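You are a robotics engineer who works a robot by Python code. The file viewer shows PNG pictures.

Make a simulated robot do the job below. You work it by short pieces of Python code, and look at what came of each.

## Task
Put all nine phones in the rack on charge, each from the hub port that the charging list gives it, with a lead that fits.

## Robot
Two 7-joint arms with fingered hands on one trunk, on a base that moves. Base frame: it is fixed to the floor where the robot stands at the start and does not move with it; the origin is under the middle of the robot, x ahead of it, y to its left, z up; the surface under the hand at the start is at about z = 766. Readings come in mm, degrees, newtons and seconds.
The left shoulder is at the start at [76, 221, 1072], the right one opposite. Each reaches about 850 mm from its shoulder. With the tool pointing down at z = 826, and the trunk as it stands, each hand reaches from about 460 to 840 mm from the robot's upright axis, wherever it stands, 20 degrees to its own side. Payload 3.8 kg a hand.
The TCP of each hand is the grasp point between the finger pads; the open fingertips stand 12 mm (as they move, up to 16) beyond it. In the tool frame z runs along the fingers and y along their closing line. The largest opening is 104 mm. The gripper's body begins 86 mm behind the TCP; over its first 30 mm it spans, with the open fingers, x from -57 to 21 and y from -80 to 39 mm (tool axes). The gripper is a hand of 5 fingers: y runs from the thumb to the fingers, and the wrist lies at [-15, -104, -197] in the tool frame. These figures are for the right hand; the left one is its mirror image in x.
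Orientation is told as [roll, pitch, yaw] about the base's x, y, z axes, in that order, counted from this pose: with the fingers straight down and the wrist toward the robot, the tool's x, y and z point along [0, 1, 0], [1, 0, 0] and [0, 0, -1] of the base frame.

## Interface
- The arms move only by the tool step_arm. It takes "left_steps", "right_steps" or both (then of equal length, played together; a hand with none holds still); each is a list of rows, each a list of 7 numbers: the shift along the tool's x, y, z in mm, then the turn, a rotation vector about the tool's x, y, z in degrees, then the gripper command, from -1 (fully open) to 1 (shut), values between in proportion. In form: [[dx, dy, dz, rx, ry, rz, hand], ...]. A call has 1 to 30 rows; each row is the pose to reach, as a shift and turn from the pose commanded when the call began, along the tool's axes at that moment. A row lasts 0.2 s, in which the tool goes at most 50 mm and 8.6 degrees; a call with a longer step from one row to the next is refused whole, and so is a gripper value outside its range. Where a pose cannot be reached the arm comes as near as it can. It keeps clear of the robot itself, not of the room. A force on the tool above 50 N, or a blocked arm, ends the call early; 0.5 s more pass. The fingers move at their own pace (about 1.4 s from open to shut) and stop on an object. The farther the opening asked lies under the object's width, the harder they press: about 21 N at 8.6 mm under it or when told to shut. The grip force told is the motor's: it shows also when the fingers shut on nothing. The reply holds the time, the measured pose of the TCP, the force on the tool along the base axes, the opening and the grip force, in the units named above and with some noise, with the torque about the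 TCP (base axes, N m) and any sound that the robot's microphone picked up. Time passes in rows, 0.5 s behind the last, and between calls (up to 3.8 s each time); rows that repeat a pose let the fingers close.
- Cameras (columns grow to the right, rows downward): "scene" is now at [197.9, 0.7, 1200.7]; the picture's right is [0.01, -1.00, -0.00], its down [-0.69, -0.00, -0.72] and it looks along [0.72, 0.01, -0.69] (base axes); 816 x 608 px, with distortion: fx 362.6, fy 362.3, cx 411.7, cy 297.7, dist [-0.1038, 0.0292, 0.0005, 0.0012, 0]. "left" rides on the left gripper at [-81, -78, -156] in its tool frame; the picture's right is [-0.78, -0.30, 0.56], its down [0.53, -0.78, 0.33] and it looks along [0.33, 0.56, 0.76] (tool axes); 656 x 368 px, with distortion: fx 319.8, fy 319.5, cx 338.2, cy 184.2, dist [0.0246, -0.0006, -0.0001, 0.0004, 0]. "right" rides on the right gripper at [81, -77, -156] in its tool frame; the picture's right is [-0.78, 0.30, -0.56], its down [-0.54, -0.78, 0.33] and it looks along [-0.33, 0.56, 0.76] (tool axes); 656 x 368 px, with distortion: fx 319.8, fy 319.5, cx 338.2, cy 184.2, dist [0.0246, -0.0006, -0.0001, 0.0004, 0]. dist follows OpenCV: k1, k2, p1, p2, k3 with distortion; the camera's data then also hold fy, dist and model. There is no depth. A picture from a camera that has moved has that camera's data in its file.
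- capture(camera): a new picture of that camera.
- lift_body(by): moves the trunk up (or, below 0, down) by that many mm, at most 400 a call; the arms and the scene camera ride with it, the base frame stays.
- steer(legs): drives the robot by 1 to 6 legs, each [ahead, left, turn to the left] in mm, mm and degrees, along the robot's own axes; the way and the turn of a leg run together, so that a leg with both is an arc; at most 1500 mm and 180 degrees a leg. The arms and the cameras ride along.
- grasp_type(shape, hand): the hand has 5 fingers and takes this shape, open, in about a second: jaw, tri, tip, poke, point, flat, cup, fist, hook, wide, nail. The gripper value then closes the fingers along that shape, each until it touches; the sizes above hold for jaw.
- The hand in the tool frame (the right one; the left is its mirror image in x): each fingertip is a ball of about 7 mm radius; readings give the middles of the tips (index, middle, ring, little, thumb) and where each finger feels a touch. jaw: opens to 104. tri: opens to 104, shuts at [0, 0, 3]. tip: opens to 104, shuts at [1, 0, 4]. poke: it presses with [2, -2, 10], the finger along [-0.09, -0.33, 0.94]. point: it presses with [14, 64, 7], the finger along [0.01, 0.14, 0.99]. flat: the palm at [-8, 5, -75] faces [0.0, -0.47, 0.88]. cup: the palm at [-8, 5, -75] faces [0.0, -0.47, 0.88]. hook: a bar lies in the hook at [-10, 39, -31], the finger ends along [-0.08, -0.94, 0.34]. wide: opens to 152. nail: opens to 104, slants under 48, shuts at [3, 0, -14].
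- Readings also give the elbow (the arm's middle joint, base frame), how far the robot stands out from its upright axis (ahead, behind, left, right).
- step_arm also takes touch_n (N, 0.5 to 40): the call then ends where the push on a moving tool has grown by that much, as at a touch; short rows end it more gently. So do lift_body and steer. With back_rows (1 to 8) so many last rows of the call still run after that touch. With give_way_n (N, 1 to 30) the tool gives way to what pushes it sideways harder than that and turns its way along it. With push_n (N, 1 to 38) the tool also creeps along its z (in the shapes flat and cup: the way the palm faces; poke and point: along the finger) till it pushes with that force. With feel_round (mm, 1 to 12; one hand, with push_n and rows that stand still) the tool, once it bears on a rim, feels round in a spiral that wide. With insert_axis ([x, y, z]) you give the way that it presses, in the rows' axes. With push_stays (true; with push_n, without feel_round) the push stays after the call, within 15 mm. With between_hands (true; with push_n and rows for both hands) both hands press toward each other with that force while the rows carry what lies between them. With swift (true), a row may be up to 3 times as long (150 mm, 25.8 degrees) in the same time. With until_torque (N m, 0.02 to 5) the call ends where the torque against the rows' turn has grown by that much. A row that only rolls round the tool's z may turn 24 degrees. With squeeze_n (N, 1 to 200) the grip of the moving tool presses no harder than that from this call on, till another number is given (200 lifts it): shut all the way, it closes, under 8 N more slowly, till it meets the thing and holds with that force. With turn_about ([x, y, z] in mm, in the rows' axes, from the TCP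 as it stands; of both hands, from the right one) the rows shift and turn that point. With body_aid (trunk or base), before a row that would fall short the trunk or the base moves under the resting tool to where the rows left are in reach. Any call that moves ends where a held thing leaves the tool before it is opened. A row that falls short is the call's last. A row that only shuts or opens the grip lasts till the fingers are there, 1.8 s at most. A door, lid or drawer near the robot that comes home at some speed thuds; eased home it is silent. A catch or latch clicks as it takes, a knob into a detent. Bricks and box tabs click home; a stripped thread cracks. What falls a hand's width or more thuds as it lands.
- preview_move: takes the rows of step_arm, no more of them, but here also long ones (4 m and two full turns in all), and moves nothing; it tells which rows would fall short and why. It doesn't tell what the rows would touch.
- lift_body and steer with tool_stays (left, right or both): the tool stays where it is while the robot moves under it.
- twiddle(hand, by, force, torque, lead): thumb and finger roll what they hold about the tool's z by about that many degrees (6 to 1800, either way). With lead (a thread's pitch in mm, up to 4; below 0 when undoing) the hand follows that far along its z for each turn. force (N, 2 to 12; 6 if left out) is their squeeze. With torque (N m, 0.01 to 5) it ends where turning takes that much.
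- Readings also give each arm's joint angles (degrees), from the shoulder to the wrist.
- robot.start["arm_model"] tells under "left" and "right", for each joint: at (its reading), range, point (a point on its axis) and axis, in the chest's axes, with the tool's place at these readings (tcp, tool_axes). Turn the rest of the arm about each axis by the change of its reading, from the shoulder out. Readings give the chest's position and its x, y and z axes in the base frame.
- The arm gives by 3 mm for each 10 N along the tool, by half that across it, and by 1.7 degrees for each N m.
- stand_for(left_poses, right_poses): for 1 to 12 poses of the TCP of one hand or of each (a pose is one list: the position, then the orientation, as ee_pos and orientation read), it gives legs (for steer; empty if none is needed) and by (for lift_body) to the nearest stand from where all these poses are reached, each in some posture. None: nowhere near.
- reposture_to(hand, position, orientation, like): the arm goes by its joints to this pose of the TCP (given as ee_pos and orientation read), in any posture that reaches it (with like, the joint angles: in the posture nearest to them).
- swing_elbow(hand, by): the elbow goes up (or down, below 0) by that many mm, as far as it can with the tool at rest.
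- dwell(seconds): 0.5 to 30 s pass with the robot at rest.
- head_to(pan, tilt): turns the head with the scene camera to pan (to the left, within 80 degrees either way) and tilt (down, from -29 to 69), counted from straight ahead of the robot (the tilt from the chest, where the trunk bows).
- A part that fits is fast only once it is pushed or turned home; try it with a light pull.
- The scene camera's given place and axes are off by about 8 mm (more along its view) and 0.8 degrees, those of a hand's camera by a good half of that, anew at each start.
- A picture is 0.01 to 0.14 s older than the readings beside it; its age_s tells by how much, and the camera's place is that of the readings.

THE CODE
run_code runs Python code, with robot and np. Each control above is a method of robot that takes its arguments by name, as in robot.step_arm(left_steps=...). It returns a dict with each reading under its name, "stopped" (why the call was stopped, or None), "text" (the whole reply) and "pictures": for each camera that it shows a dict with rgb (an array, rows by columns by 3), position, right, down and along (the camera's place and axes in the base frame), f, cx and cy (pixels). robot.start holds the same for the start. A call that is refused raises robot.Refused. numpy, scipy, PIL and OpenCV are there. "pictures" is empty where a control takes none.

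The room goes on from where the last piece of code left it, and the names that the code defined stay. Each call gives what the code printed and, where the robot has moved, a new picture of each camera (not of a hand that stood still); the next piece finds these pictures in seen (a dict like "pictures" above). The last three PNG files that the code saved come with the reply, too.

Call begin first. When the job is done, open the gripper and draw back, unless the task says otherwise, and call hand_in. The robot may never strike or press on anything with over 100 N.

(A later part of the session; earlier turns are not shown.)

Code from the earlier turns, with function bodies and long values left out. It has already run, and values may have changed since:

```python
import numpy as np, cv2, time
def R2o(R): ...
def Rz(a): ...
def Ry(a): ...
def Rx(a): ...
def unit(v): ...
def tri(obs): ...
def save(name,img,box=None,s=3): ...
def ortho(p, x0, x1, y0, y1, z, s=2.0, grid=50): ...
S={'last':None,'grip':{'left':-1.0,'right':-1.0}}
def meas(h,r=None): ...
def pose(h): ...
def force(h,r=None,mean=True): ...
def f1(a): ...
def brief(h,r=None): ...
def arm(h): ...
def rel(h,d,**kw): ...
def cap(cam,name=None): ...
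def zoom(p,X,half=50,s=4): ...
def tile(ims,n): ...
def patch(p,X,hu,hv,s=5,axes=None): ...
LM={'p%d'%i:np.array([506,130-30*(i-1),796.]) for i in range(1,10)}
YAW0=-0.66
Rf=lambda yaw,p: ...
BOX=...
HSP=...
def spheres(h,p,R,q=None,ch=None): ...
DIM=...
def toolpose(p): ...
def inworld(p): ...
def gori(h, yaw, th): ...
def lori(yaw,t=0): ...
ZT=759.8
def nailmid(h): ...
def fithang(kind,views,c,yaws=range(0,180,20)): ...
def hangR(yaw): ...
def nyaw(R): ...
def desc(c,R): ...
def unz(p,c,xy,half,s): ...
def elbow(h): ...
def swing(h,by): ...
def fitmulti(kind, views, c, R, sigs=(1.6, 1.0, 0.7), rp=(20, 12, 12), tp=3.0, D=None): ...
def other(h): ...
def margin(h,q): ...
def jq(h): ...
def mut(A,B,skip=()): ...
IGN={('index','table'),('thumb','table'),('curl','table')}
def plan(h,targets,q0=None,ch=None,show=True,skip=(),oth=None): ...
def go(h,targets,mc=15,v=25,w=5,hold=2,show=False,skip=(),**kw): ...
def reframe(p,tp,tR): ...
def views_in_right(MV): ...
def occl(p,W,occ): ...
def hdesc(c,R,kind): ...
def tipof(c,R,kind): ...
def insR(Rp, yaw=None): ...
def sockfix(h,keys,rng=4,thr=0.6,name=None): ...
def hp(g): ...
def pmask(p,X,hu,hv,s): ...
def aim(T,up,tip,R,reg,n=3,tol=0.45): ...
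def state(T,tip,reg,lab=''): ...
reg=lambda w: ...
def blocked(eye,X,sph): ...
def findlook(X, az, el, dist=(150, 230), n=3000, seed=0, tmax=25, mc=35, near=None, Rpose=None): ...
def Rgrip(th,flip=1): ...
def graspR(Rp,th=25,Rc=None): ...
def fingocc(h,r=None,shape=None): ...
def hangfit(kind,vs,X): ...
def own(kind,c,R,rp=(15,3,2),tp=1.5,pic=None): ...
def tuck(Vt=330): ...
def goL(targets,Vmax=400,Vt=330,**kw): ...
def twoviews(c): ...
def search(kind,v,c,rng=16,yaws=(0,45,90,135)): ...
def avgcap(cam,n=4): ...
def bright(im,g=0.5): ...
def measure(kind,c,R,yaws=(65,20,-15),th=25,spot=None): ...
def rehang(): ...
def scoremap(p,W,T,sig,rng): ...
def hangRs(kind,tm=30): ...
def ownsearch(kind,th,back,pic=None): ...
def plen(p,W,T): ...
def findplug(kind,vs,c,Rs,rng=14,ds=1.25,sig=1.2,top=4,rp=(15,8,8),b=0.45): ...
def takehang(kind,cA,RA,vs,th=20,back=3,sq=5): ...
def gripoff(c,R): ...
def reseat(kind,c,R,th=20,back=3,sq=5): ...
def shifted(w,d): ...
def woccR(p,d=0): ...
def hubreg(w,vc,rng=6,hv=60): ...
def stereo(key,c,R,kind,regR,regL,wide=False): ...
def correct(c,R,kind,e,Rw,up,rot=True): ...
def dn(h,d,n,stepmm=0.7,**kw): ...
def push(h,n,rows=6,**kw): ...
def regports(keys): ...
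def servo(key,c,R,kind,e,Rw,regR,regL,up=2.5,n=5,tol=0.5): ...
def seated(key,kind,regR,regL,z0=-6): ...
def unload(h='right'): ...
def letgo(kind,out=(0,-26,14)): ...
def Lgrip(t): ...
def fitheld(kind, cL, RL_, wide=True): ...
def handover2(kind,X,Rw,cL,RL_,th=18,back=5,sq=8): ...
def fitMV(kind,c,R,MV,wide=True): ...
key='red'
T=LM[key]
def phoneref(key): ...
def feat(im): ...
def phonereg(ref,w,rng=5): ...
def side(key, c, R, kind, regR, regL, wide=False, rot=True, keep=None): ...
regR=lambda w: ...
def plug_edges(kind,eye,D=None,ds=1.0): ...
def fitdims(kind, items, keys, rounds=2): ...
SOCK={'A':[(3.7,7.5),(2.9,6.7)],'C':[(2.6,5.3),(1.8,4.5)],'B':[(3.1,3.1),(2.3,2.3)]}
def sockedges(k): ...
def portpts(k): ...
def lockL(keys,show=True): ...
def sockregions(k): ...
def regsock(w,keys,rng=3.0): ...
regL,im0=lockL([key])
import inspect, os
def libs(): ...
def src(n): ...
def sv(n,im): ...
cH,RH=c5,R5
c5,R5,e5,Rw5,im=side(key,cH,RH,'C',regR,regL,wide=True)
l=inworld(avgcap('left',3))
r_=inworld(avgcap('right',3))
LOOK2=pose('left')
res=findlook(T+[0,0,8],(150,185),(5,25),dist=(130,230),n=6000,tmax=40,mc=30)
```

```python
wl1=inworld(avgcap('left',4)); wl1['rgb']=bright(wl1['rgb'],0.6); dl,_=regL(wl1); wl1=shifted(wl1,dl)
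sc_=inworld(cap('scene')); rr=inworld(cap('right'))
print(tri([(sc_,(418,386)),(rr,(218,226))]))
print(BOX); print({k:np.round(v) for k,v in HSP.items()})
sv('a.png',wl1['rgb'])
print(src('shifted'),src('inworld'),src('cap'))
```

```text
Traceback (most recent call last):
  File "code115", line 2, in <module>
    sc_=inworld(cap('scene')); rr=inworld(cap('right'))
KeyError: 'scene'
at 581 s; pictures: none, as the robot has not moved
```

```python
for n in ['shifted','inworld','cap','intool','toolpose','upd','camR','proj','ray','tri']: src(n)
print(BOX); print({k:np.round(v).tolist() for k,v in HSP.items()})
sv('a.png',wl1['rgb'])
```

```text
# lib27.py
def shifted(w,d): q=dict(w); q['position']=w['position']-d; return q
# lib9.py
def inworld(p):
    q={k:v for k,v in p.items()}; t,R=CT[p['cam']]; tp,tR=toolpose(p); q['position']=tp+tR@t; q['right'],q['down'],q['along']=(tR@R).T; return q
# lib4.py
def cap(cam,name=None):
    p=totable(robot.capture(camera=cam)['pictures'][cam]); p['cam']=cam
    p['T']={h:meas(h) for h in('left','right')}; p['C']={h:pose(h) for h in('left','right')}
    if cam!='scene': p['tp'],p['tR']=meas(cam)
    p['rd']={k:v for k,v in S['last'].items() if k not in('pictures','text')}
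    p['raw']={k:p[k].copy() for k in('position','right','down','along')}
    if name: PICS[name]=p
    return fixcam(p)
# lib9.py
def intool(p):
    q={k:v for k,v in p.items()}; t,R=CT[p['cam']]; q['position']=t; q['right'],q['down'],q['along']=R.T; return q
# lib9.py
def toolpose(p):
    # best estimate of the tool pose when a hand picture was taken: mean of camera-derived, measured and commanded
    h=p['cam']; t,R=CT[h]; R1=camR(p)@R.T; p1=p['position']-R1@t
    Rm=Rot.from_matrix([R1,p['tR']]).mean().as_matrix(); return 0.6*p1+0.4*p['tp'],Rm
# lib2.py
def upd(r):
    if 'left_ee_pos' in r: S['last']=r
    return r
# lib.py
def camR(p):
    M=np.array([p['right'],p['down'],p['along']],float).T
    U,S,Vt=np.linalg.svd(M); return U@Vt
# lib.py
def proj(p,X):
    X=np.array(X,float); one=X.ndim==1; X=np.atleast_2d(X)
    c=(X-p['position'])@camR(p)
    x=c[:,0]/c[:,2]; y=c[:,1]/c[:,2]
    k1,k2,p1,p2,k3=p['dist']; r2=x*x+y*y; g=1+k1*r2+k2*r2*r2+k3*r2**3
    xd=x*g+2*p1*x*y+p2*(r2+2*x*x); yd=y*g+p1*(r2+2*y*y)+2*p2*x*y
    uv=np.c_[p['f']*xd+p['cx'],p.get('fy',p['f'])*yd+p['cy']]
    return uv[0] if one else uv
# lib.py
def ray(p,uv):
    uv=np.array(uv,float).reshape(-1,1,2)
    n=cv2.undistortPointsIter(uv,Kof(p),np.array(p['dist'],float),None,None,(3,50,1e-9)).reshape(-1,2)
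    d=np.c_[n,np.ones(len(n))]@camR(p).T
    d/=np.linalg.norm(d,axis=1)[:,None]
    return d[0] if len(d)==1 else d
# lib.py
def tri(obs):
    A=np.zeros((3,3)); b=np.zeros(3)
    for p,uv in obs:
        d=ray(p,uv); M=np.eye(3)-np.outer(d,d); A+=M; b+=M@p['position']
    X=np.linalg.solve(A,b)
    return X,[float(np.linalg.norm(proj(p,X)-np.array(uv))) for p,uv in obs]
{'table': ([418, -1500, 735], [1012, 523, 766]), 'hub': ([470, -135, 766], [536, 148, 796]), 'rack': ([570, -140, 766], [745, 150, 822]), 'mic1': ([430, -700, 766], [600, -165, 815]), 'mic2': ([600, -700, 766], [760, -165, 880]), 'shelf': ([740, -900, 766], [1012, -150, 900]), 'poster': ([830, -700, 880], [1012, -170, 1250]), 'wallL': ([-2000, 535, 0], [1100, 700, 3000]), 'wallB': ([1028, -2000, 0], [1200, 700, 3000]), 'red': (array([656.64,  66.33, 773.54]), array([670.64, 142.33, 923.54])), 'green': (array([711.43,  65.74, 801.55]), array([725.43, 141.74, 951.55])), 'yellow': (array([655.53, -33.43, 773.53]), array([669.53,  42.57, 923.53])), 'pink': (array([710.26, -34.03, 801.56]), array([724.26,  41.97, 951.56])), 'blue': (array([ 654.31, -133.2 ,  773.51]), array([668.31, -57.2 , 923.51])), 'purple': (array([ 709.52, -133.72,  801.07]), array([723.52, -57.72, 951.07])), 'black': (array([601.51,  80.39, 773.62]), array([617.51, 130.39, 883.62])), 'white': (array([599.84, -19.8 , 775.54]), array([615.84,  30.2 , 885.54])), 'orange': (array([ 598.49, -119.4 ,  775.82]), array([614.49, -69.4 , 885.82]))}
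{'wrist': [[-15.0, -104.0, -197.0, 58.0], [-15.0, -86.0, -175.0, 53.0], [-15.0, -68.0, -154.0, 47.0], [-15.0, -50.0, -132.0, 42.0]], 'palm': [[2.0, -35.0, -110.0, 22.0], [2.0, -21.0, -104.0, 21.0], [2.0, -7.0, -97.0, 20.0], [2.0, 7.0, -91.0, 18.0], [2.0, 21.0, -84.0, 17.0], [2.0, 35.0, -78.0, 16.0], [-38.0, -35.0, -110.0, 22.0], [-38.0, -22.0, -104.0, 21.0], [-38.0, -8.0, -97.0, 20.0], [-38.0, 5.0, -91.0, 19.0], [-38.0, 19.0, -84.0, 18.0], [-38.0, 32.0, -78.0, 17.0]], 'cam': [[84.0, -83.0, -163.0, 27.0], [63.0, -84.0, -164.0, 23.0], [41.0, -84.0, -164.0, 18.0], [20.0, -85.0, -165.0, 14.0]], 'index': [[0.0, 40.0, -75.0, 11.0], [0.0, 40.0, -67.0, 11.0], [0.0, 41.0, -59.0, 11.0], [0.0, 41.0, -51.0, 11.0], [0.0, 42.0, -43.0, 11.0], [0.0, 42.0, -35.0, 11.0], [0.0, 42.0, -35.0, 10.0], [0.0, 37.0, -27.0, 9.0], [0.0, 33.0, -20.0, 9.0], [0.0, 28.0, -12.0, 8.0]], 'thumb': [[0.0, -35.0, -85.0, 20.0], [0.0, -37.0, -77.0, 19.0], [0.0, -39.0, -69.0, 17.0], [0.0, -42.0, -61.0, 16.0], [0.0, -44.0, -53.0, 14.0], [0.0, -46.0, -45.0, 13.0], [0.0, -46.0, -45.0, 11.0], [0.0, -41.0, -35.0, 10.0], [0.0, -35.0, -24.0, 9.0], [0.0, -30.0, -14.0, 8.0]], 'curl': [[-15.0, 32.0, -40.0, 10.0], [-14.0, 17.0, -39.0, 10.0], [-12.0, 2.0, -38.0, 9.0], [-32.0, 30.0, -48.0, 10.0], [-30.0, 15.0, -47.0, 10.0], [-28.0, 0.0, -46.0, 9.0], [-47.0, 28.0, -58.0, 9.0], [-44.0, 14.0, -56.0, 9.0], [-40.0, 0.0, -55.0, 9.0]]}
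at 581 s; pictures: a.png
```

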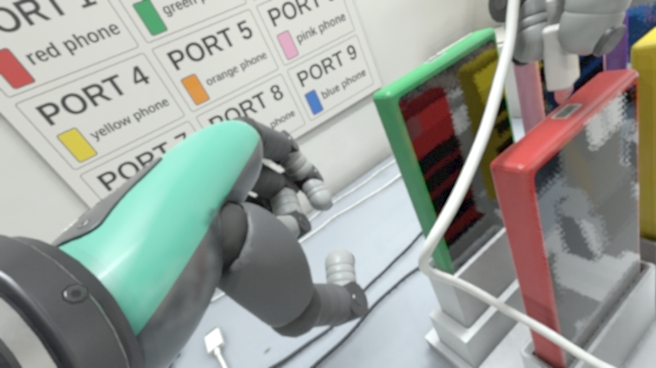

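```python
sc_=cap('scene'); rr=inworld(cap('right'))
print(tri([(sc_,(418,386)),(rr,(218,226)),(wl1,(424,262))]))
print(tri([(rr,(218,226)),(wl1,(424,262))]))
for r in res[:8]:
    sp=spheres('left',r[1],r[2],r[3]); print(f1(r[1]),'cam',f1(sp['cam'][0]),'wrist',f1(sp['wrist'][0]),'palm',f1(sp['palm'][0]),'thumb',f1(sp['thumb'][5]))
sp=spheres('left',*pose('left'),jq('left')); print('cam',f1(sp['cam'][0]))
```

```text
(array([670.09, 179.52, 910.1 ]), [1.964330753119023, 2.942713959325928, 6.575485726745181])
(array([669.69, 179.93, 907.44]), [1.274213715768868, 2.804291590355936])
[743.9 175.7 925.7] cam [553.6 163.0 989.8 27.0] wrist [554.3 269.5 997.0 58.0] palm [650.0 212.7 981.7 22.0] thumb [684.2 199.5 926.8 13.0]
[720.4 190.5 882.0] cam [532.9 173.4 953.1 27.0] wrist [527.7 280.0 950.5 58.0] palm [626.1 227.4 937.3 22.0] thumb [659.4 211.0 882.9 13.0]
[742.9 191.7 943.8] cam [546.1 160.4 972.1 27.0] wrist [536.1 266.1 983.0 58.0] palm [637.6 218.1 983.2 22.0] thumb [681.9 210.5 935.0 13.0]
[737.3 174.6 934.5] cam [538.3 154.2 956.3 27.0] wrist [530.8 259.3 938.9 58.0] palm [630.7 211.7 958.4 22.0] thumb [677.7 191.2 917.0 13.0]
[702.4 182.5 857.1] cam [537.4 169.5 971.6 27.0] wrist [524.4 274.3 955.7 58.0] palm [620.7 223.8 927.3 22.0] thumb [641.9 200.6 869.3 13.0]
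[738.8 166.5 960.1] cam [539.6 141.5 975.2 27.0] wrist [534.3 243.5 1006.1 58.0] palm [633.3 190.8 1000.3 22.0] thumb [679.3 190.0 953.1 13.0]
[741.2 161.6 992.3] cam [541.2 142.5 980.6 27.0] wrist [534.8 244.4 1011.9 58.0] palm [632.1 188.6 1018.5 22.0] thumb [683.9 186.9 977.7 13.0]
[708.0 183.4 882.8] cam [532.8 162.5 979.7 27.0] wrist [515.2 265.9 959.6 58.0] palm [616.8 221.0 942.9 22.0] thumb [645.5 198.0 888.1 13.0]
cam [595.7 224.9 989.8 27.0]
at 581 s; pictures: none, as the robot has not moved
```

```python
r6=res[6]; LOOK3=(r6[1],r6[2])
goL([(LOOK2[0]+[0,40,20],LOOK2[1]),(r6[1]+[0,40,0],r6[2]),(r6[1],r6[2])],v=15,w=4,hold=4)
brief('left'); brief('right')
l=inworld(avgcap('left',4)); l['rgb']=bright(l['rgb'],0.6)
sv('a.png',zoom(l,T+[0,0,10],80,5))
```

```text
L p [740.9 161.7 992.5] o [32.2 -53.7 -46.5] F [0.2 -0.1 -0.0] gap 27.1 gf 0.0 {"left joints allow a turn about the tool's z of": [190.0, -20.0]} 
R p [661.6 104.9 955.9] o [21.1 3.3 -10.4] F [-0.0 0.1 -0.1] gap 0.0 gf 8.2 {'right_touch': [[1.0, 5.1, 5.3], None, None, None, [0.1, -2.5, 4.5]], "left joints allow a turn about the tool's z of": [190.0, -20.0]}
at 587 s; pictures: scene, left, a.png
```

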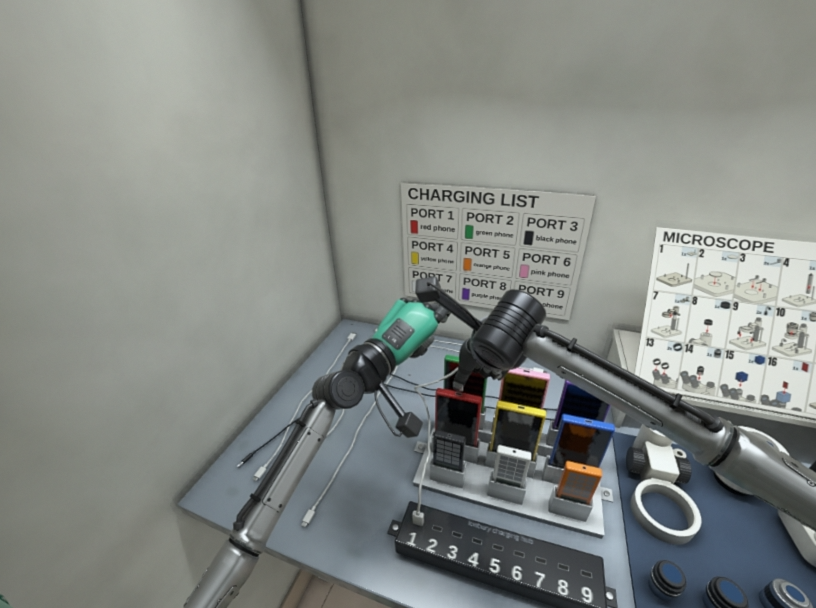

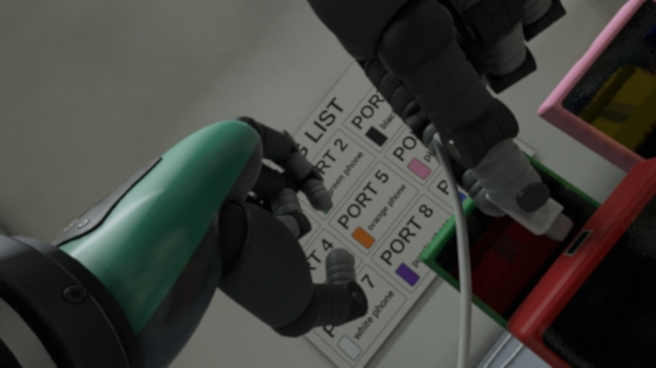

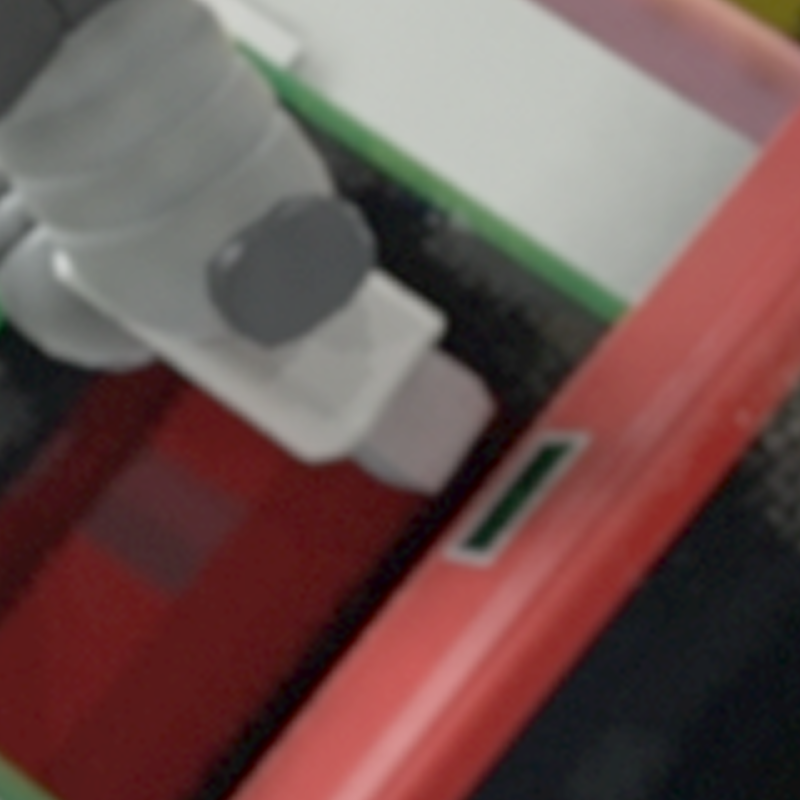

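```python
open('lib36.py','w').write('''
def sv(n,im): save(n,im,s=1)
def uview(w,X,half=20,s=10,kind=None,c=None,R=None,occ=None,marks=()):
    # upright cut-out, s px per mm at X
    X=np.array(X,float); u=unit(X-w['position']); lf=unit(np.cross([0,0,1.],u)); up=np.cross(u,lf)
    im=patch(w,X,half,half,s,axes=(up,lf)).copy()
    def px(W):
        W=np.atleast_2d(W); d=W-w['position']; P=w['position']+d*(((X-w['position'])@u)/(d@u))[:,None]-X
        return np.c_[(half-P@lf)*s-.5,(half-P@up)*s-.5]
    if kind:
        pts,tan,pid=plug_edges(kind,R.T@(w['position']-c),None,ds=0.8); W=pts@R.T+c; W=W[occl(w,W,occ)]
        if len(W):
            for a in px(W): cv2.circle(im,(int(round(a[0])),int(round(a[1]))),1,(255,0,0) if True else 0,-1)
    for m in marks:
        a=px(m)[0]; cv2.drawMarker(im,(int(a[0]),int(a[1])),(0,255,0),0,9,1)
    return im
def lview(regL,n=3):
    w=inworld(avgcap('left',n)); w['rgb']=bright(w['rgb'],0.6); d,sc=regL(w); return shifted(w,d)
''')
exec(open('lib36.py').read())
regL2=regL
regL3,iml=lockL(['red'])
wl3=lview(regL3)
r=avgcap('right',2); tp,tR=toolpose(r); wr=inworld(r); d,sc=regR(wr); print('regR',d,sc); occ=woccR(r,d)
c0=tp-d+tR@cH; Rw=tR@RH
Rs=[Rw@Rx(a)@Rz(b)@Ry(g) for a in[-10,0,10] for b in[-6,0,6] for g in [-6,0,6]]
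X,Rw,sc2,cs,e=findplug('C',[(wl1,occ),(wl3,occ)],c0,Rs,rng=4,ds=0.7,top=3,rp=(12,8,8))
print('tip-socket',f1(tipof(X,Rw,'C')-T),'tilt',f1(np.degrees(Rw[:2,0])),'yaw %.1f'%(nyaw(Rw)-YAW0),sc2,e,f1(X-c0))
sv('a.png',tile([uview(w,T+[0,0,12],20,12,'C',c,Rw,occ,portpts(key)) for w,c in zip((wl1,wl3),cs)],2))
print(SOCK)
```

```text
left lock [0.6 0.5 0.8] 0.75
regR [-0.36  0.58  0.  ] 0.5175795555114746
tip-socket [0.5 -0.8 4.4] tilt [0.8 -2.3] yaw -0.4 1.1817758184572957 [0.4515743676435123, 0.482494006175507] [0.9 -0.7 -0.2]
{'A': [(3.7, 7.5), (2.9, 6.7)], 'C': [(2.6, 5.3), (1.8, 4.5)], 'B': [(3.1, 3.1), (2.3, 2.3)]}
at 587 s; pictures: a.png
```

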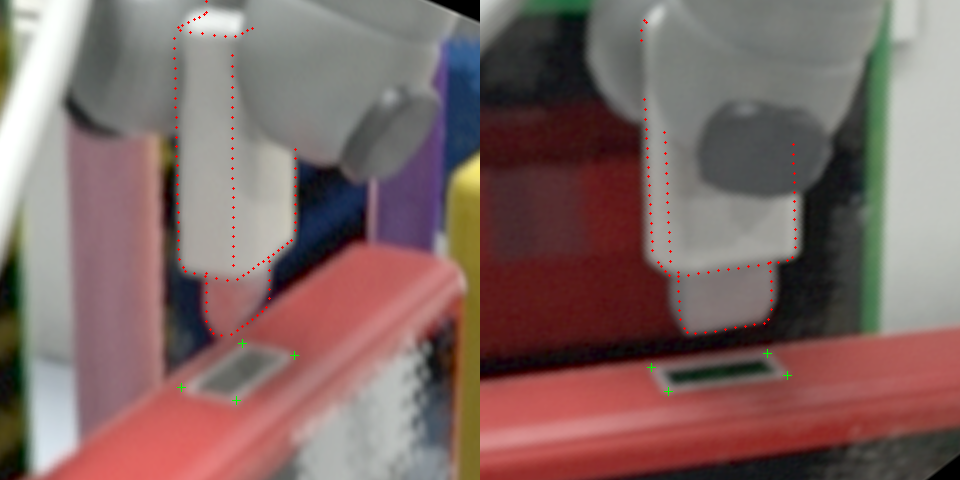

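```python
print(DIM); src('fitdims'); src('plug_edges')
```

```text
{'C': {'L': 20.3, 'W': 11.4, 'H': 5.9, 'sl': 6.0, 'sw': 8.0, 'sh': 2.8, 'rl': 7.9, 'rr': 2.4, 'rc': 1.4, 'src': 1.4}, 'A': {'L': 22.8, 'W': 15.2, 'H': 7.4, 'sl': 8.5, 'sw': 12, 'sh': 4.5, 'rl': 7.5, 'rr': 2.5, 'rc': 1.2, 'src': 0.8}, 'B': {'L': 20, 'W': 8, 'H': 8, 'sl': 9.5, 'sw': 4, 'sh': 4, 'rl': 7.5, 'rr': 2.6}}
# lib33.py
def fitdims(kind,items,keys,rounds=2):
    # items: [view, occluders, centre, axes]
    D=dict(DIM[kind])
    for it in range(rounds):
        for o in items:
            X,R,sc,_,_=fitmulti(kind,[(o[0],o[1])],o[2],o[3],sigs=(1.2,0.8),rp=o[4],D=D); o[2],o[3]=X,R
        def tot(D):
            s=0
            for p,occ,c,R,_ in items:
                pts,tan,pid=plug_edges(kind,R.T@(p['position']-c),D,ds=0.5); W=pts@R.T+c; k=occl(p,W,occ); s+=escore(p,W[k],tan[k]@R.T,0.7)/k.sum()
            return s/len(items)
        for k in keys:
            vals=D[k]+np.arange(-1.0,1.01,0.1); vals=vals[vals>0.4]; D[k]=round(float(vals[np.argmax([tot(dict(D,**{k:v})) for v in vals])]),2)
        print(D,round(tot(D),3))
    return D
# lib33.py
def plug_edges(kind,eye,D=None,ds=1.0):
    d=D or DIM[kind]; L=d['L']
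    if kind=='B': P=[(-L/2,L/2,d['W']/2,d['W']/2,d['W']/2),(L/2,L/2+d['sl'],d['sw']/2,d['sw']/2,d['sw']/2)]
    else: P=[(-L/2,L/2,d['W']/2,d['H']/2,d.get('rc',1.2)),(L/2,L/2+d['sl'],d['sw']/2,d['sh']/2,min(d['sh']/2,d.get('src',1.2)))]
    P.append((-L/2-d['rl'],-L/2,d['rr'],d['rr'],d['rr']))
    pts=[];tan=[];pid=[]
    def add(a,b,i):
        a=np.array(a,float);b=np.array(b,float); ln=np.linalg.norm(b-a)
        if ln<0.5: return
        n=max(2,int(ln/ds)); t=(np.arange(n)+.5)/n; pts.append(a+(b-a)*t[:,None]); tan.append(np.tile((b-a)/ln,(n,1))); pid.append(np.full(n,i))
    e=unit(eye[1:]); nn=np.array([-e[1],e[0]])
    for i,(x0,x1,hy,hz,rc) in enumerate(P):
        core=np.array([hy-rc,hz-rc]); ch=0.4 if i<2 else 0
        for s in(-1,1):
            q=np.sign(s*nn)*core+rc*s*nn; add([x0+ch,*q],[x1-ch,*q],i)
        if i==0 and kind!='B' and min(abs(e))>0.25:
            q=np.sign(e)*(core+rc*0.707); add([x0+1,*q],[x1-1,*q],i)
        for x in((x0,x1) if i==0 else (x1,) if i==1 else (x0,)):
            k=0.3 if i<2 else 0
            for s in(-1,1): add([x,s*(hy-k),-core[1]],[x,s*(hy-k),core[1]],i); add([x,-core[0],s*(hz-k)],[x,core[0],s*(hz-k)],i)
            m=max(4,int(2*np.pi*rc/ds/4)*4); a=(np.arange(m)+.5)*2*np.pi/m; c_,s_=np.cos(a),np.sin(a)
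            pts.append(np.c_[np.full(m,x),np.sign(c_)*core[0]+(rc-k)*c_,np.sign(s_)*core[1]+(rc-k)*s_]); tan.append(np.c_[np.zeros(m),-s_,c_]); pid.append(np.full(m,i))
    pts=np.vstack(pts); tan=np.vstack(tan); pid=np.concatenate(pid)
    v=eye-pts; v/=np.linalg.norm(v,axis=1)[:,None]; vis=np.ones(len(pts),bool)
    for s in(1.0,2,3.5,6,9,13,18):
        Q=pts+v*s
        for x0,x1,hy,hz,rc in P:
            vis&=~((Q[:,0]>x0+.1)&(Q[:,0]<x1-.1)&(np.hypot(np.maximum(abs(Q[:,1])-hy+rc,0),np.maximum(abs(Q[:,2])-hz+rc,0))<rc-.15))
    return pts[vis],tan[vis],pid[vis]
at 587 s; pictures: none, as the robot has not moved
```

```python
DIM['C'].update(W=12.2,sw=8.4,H=6.1)
items=[[wl1,occ,cs[0],Rw,(3,3,3)],[wl3,occ,cs[1],Rw,(3,3,3)]]
D=fitdims('C',items,['W','sw','H','sh','sl'],2)
DIM['C'].update(W=D['W'],sw=D['sw'],H=D['H'],sh=D['sh'])
X,Rw,sc2,cs,e=findplug('C',[(wl1,occ),(wl3,occ)],X,[Rw],rng=2,ds=0.5,top=1,rp=(12,8,8))
print('tip-socket',f1(tipof(X,Rw,'C')-T),'tilt',f1(np.degrees(Rw[:2,0])),'yaw %.1f'%(nyaw(Rw)-YAW0),sc2,e,f1(X-c0))
sv('a.png',tile([uview(w,T+[0,0,12],20,12,'C',c,Rw,occ,portpts(key)) for w,c in zip((wl1,wl3),cs)],2))
```

```text
{'L': 20.3, 'W': 12.2, 'H': 6.1, 'sl': 5.9, 'sw': 9.0, 'sh': 3.2, 'rl': 7.9, 'rr': 2.4, 'rc': 1.4, 'src': 1.4} 1.247
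{'L': 20.3, 'W': 12.3, 'H': 6.0, 'sl': 5.9, 'sw': 8.9, 'sh': 3.5, 'rl': 7.9, 'rr': 2.4, 'rc': 1.4, 'src': 1.4} 1.259
tip-socket [0.2 -0.5 4.5] tilt [-0.5 -0.3] yaw 3.4 1.2780671123040044 [0.2632589986124557, 0.28089865399148883] [1.0 -1.0 -0.1]
at 587 s; pictures: a.png
```

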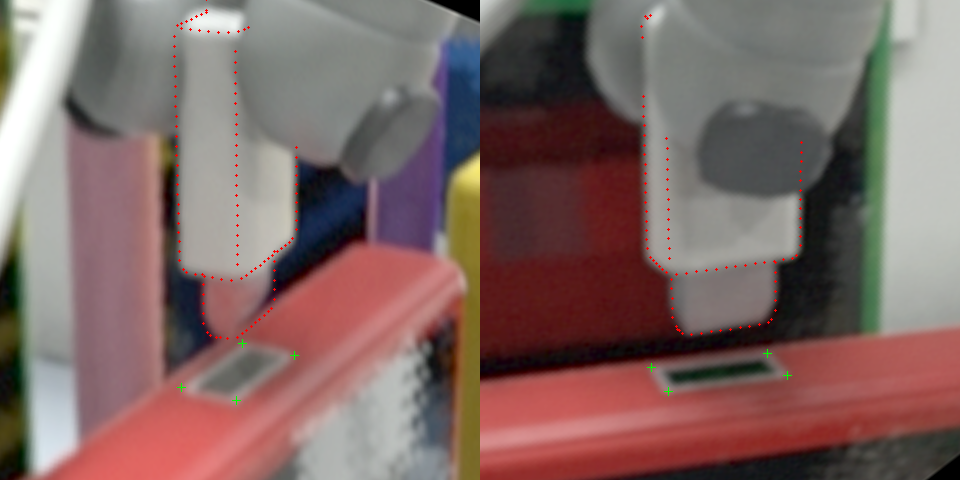

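```python
DIM['C'].update(W=12.1,sw=8.5,H=6.0,sh=2.9)
cH,RH=tR.T@(X-(tp-d)),tR.T@Rw; print(hdesc(cH,RH,'C'))
regL=regL3
rel('right',[-0.2,0.5,-2],v=2,q=True,hold=3)
def fv(kind,c,R,regL,half=20,s=12,fit=True,rp=(2,2,2)):
    r=avgcap('right',1); tp,tR=toolpose(r); occ=woccR(r,S.get('dR',0)); w=lview(regL); c0=tp-S.get('dR',0)+tR@c; Rw=tR@R; X=c0
    if fit:
        X,Rw,sc,cs,e=findplug(kind,[(w,occ)],c0,[Rw],rng=3,ds=0.6,top=1,rp=rp); u=unit(X-w['position']); X=X+u*((c0-X)@u)
    print('tip-socket',f1(tipof(X,Rw,kind)-LM[key]),'tilt',f1(np.degrees(Rw[:2,0])),'seen-reckoned',f1(X-c0),'F',f1(force('right')))
    return uview(w,LM[key]+[0,0,10],half,s,kind,X,Rw,occ,portpts(key))
S['dR']=d
i1=fv('C',cH,RH,regL)
z0=meas('right')[0][2]
r=dn('right',10,2.5,0.5); brief('right'); print('went',z0-meas('right')[0][2])
i2=fv('C',cH,RH,regL)
sv('a.png',tile([i1,i2],2))
```

```text
c [-4.5 2.6 11.3] tip [-10.4 3.4 26.3] theta 21.5 lean 2.7 twist -13.1
tip-socket [-0.9 0.2 2.9] tilt [0.1 -0.2] seen-reckoned [-0.2 0.1 -0.9] F [0.1 -0.0 -0.1]
R p [659.8 105.2 951.2] o [21.1 3.3 -10.4] F [0.4 -0.2 1.5] gap 0.0 gf 8.5 {'right_touch': [[1.3, 4.2, 5.6], None, None, None, [0.5, -1.3, 3.6]], "right joints allow a turn about the tool's z of": [80.0, -130.0], 'stopped in row 11 (right hand)': "the force on the tool changed by as much as was asked; the commanded pose now lies on the row's line, as far along as the tool got"} STOP stopped in row 11 (right hand): the force on the tool changed by as much as was asked; the commanded pose now lies on the row's line, as far along as the tool got
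went 4.899999999999977
tip-socket [-0.3 0.0 -0.5] tilt [0.9 -0.3] seen-reckoned [0.1 0.2 0.2] F [0.4 -0.2 1.5]
at 590 s; pictures: scene, right, a.png
```

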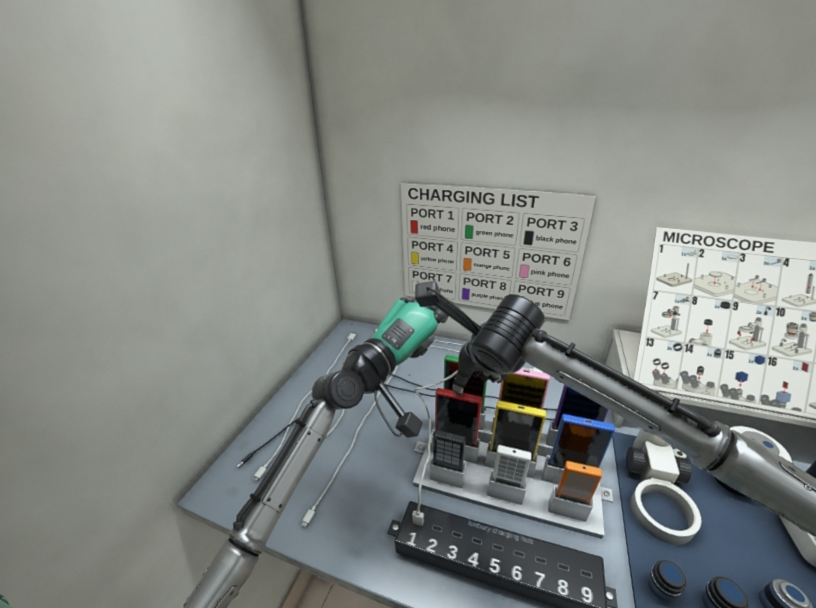

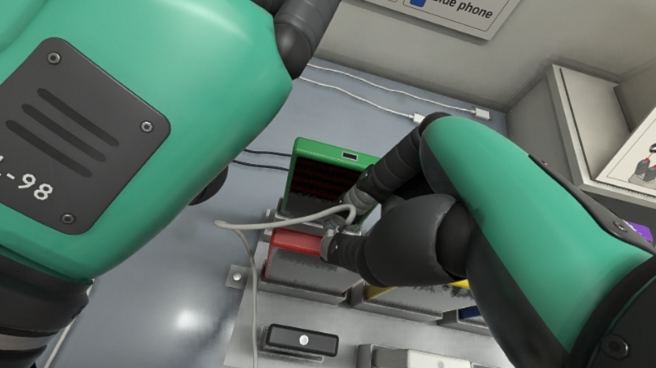

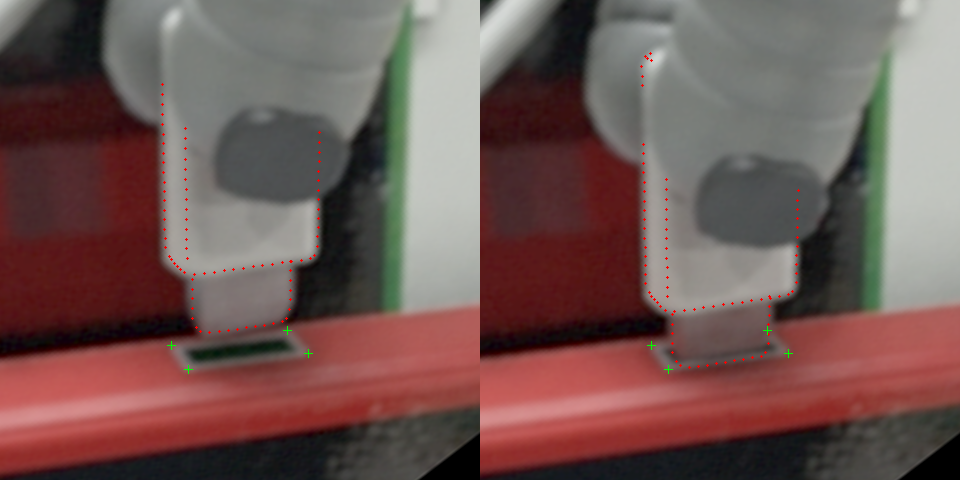

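```python
r=push('right',6,6); brief('right')
i1=fv('C',cH,RH,regL)
sv('a.png',i1)
```

```text
R p [660.3 104.7 949.5] o [21.2 3.2 -10.4] F [0.1 0.3 4.5] gap 0.0 gf 8.1 {'right_touch': [[1.2, 5.3, 5.1], None, None, None, [-0.1, -1.6, 4.2]], "right joints allow a turn about the tool's z of": [80.0, -130.0]} 
tip-socket [-0.3 0.2 -1.3] tilt [-0.8 -1.4] seen-reckoned [0.2 0.3 0.4] F [0.1 0.3 4.5]
at 592 s; pictures: scene, a.png
```

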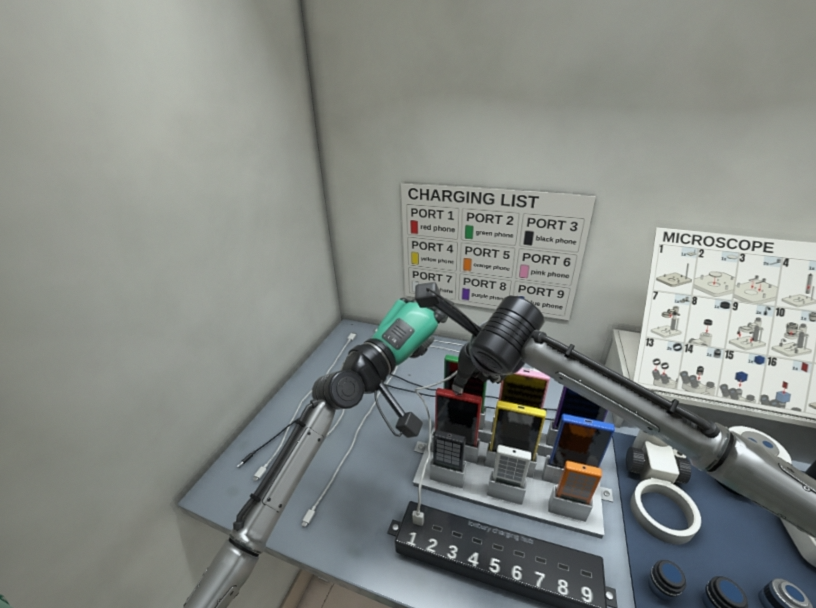

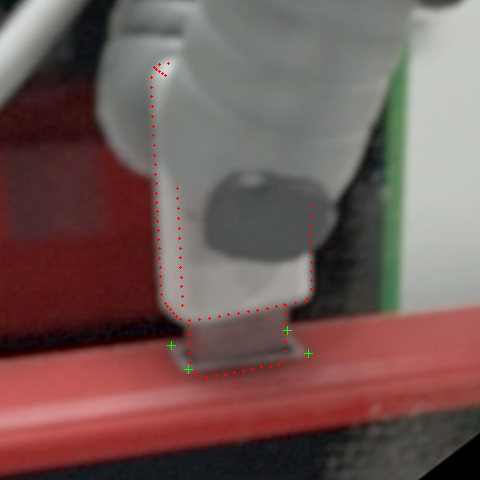

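```python
r=push('right',11,10,squeeze_n=14); brief('right')
i1=fv('C',cH,RH,regL)
sv('a.png',i1)
```

```text
R p [659.8 105.8 948.0] o [21.4 3.0 -10.3] F [0.1 -0.2 9.4] gap 0.0 gf 14.2 {'right_touch': [[2.1, 4.8, 5.3], None, None, None, [-0.2, -1.5, 4.2]], "right joints allow a turn about the tool's z of": [70.0, -130.0]} 
tip-socket [-0.1 0.6 -2.8] tilt [0.4 -1.1] seen-reckoned [0.4 0.4 0.8] F [0.1 -0.2 9.4]
at 594 s; pictures: scene, a.png
```

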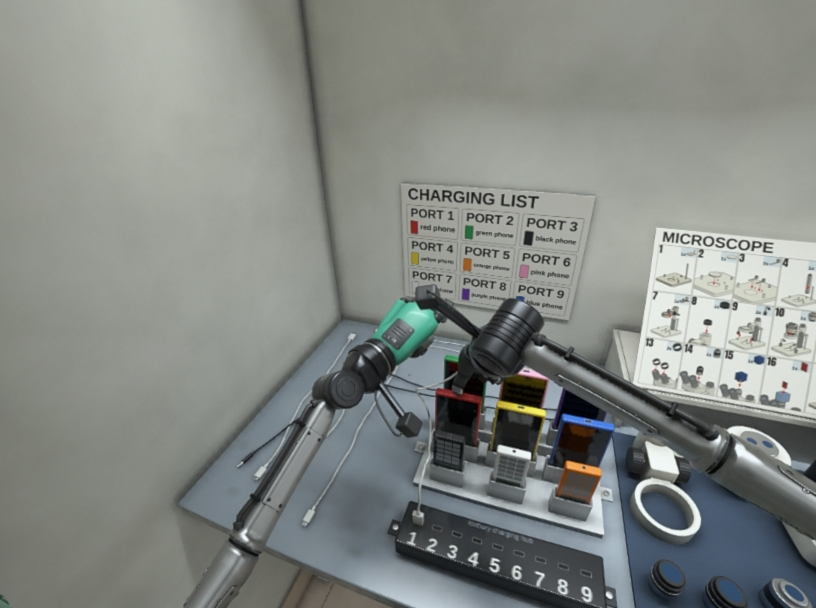

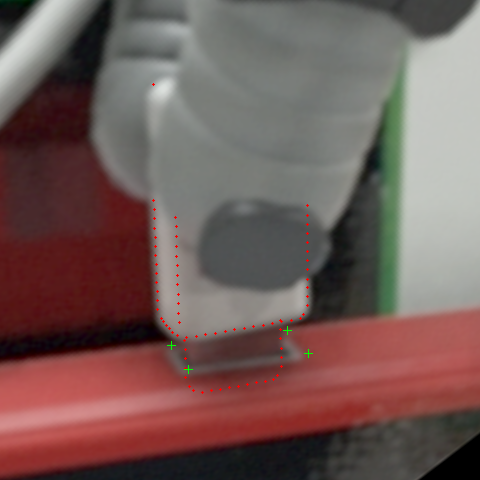

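```python
r=push('right',14,10,squeeze_n=200); brief('right')
i1=fv('C',cH,RH,regL)
sv('a.png',i1)
```

```text
R p [660.4 106.5 946.6] o [21.4 2.9 -10.4] F [0.2 0.7 12.8] gap 0.0 gf 21.3 {'right_touch': [[1.4, 4.1, 5.6], None, None, None, [-0.8, -2.2, 3.6]], "right joints allow a turn about the tool's z of": [70.0, -60.0]} 
tip-socket [-0.9 0.8 -3.6] tilt [-1.6 -0.3] seen-reckoned [0.5 -0.0 1.5] F [0.2 0.7 12.8]
at 596 s; pictures: scene, a.png
```

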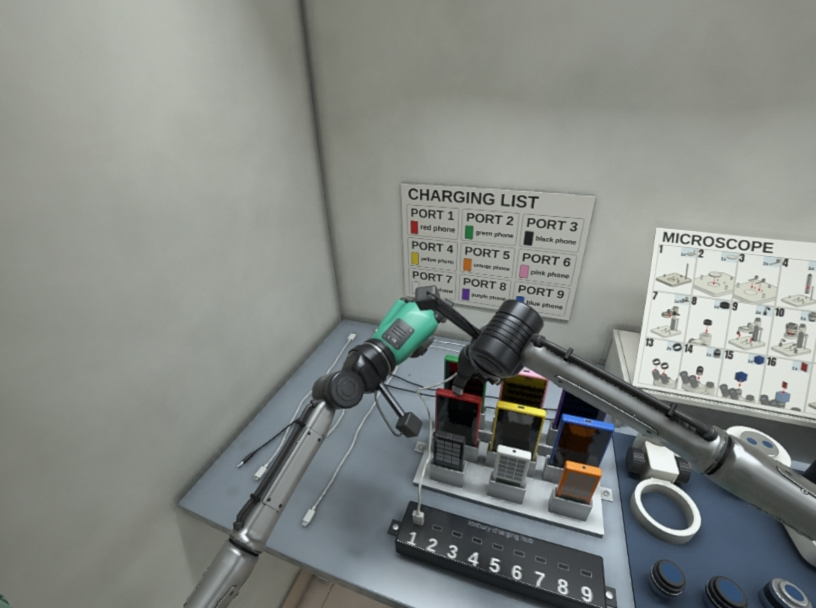

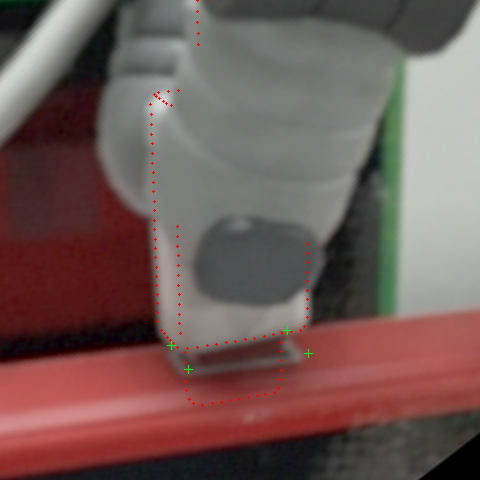

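```python
r=push('right',17,10); brief('right')
i1=fv('C',cH,RH,regL)
sv('a.png',i1)
```

```text
R p [661.7 106.0 943.2] o [21.7 2.7 -10.5] F [0.3 -0.2 14.9] gap 0.0 gf 20.5 {'right_touch': [[1.1, 3.6, 4.9], None, None, None, [-1.3, -2.6, 4.0]], "right joints allow a turn about the tool's z of": [70.0, -60.0], 'heard': 'snap'} 
tip-socket [0.5 0.6 -8.9] tilt [0.2 -0.6] seen-reckoned [-0.3 0.0 -0.9] F [0.3 -0.2 14.9]
at 599 s; pictures: scene, right, a.png
```

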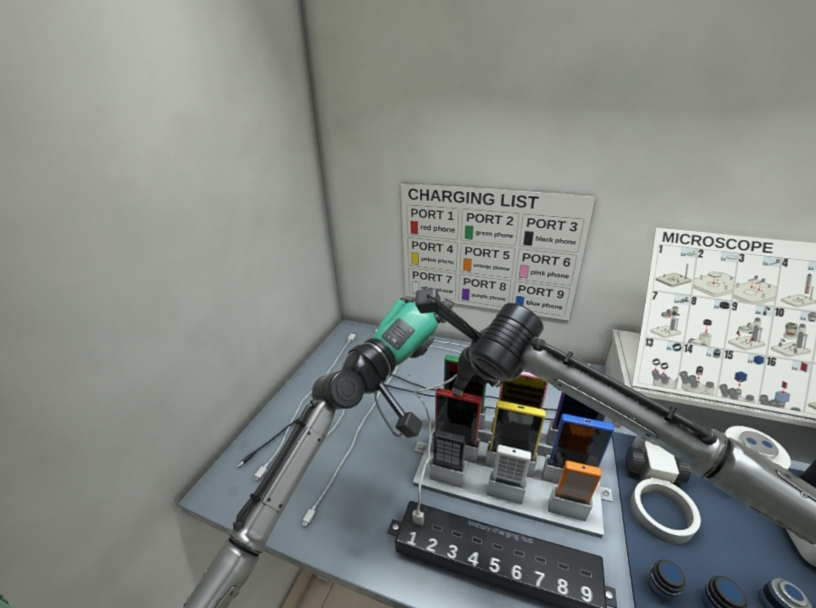

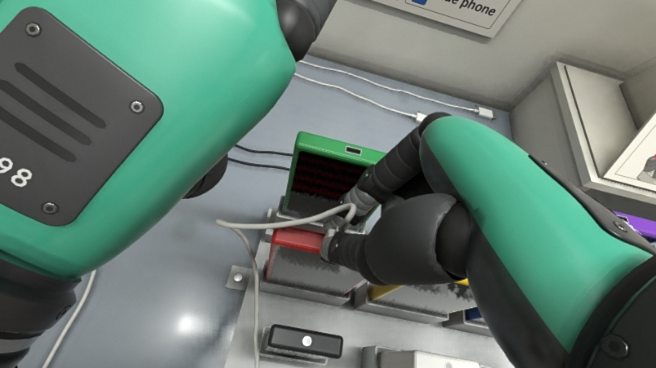

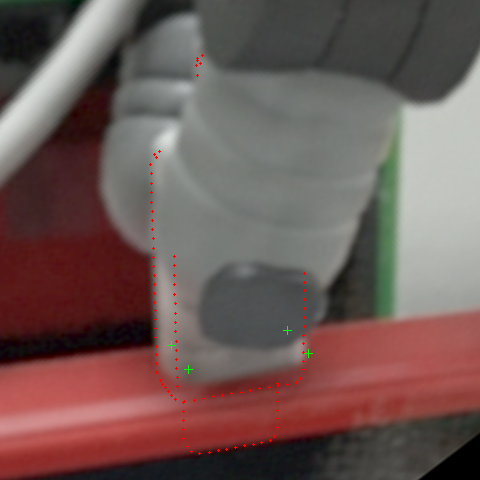

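```python
letgo('C')
rel('right',[0,-25,25],v=10,q=True)
brief('right')
w=lview(regL); r_=inworld(avgcap('right',2))
sv('a.png',tile([uview(w,T+[0,0,12],30,8,marks=portpts(key)),uview(r_,T+[0,0,12],30,8)],2))
```

```text
let go, F before [0.3 0.0 0.1] after [-0.5 0.2 0.2]
R p [662.2 53.9 988.2] o [21.1 3.1 -10.4] F [-0.1 -0.2 -0.3] gap 19.6 gf 0.1 {"right joints allow a turn about the tool's z of": [90.0, -140.0]}
at 607 s; pictures: scene, right, a.png
```

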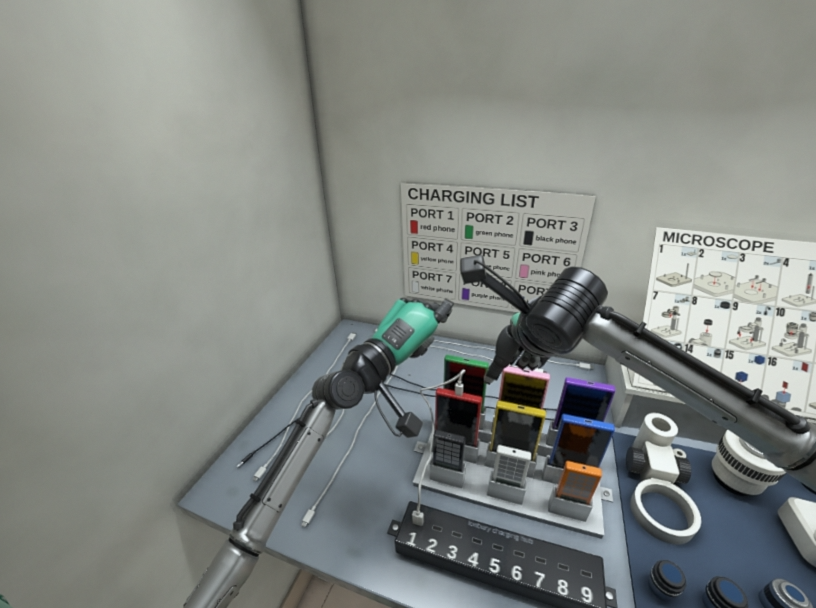

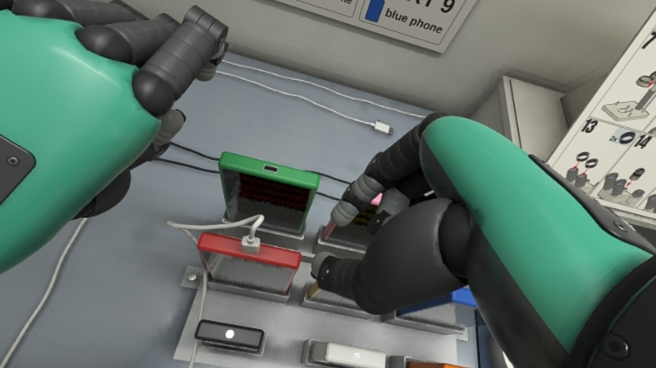

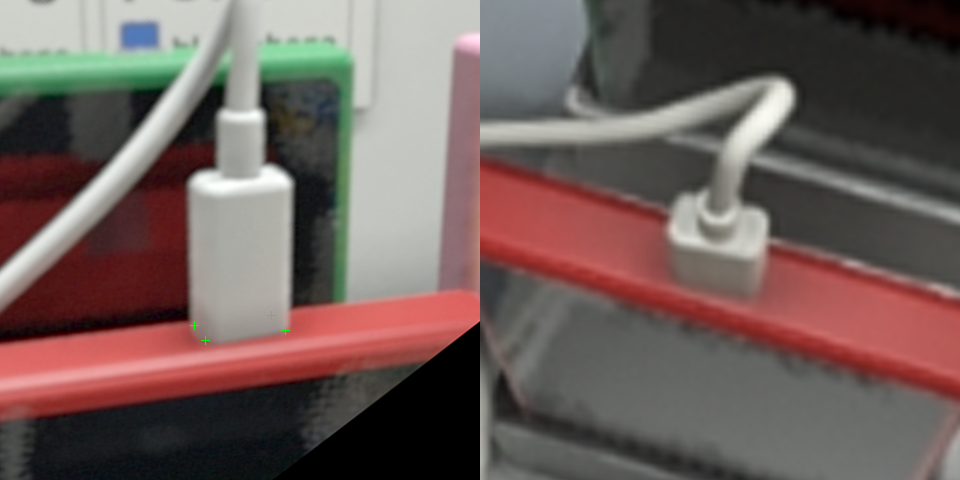

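```python
for n in ['ownsearch','own','hubreg','regports','locate','pickR','lori','gori','Rf','ori','nailmid','swing','shape','gopen','ortho','head']: src(n)
print(IGN)
```

```text
# lib24.py
# lib20.py
# lib27.py
# lib27.py
# lib11.py
# lib11.py
# no lori
# lib10.py
# no Rf
# lib5.py
# lib11.py
# lib12.py
# lib4.py
# lib9.py
# lib.py
# lib4.py
{('thumb', 'table'), ('curl', 'table'), ('index', 'table')}
at 607 s; pictures: none, as the robot has not moved
```

```python
def addplug(k,kind):
    D=DIM[kind]; BOX['pl_'+k]=(LM[k]+[-D['H']/2,-D['W']/2,0],LM[k]+[D['H']/2,D['W']/2,D['L']+D['rl']])
addplug('red','C'); addplug('p1','A')
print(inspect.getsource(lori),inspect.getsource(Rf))
go('right',[([620,0,1040],gori('right',10,-20)),([540,-60,1050],gori('right',20,-20))],v=25)
p,R=pose('left')
goL([(p+[-10,70,0],R),([640,300,1000],Rf(10,30)),([560,300,920],lori(60,15))],v=25,w=6)
brief('left'); arm('left')
```

```text
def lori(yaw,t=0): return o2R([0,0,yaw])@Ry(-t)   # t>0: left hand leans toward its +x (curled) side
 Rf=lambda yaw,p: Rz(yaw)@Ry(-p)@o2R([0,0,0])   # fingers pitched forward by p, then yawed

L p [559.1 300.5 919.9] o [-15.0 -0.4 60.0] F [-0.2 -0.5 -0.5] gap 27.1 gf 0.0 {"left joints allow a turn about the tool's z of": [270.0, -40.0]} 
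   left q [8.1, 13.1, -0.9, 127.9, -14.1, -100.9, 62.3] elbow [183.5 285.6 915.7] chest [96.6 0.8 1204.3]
at 616 s; pictures: scene, right, left
```

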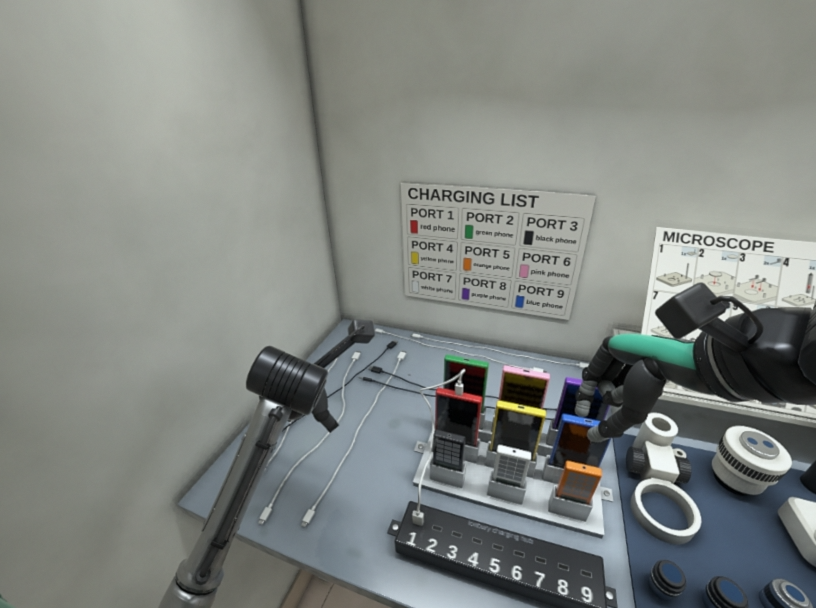

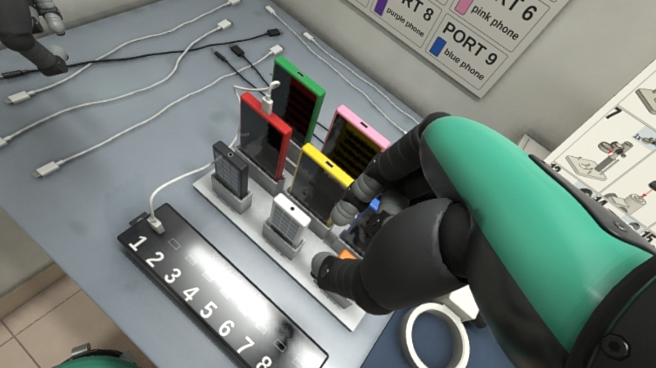

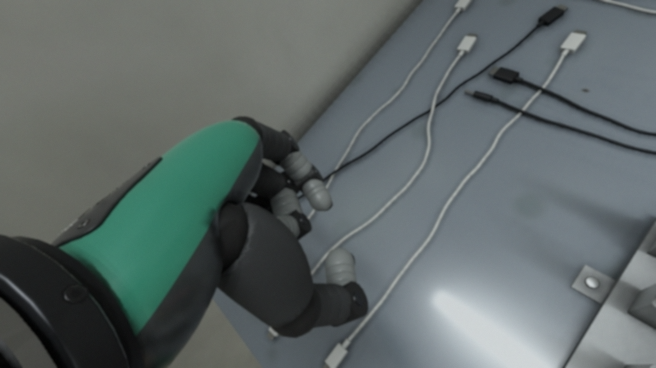

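```python
rr=inworld(avgcap('right',2)); sc_=avgcap('scene',2); ll=inworld(avgcap('left',2))
sv('a.png',tile([ortho(p,420,1010,200,530,ZT+3,1.6) for p in (sc_,rr,ll)],3))
```

```text
at 616 s; pictures: a.png
```

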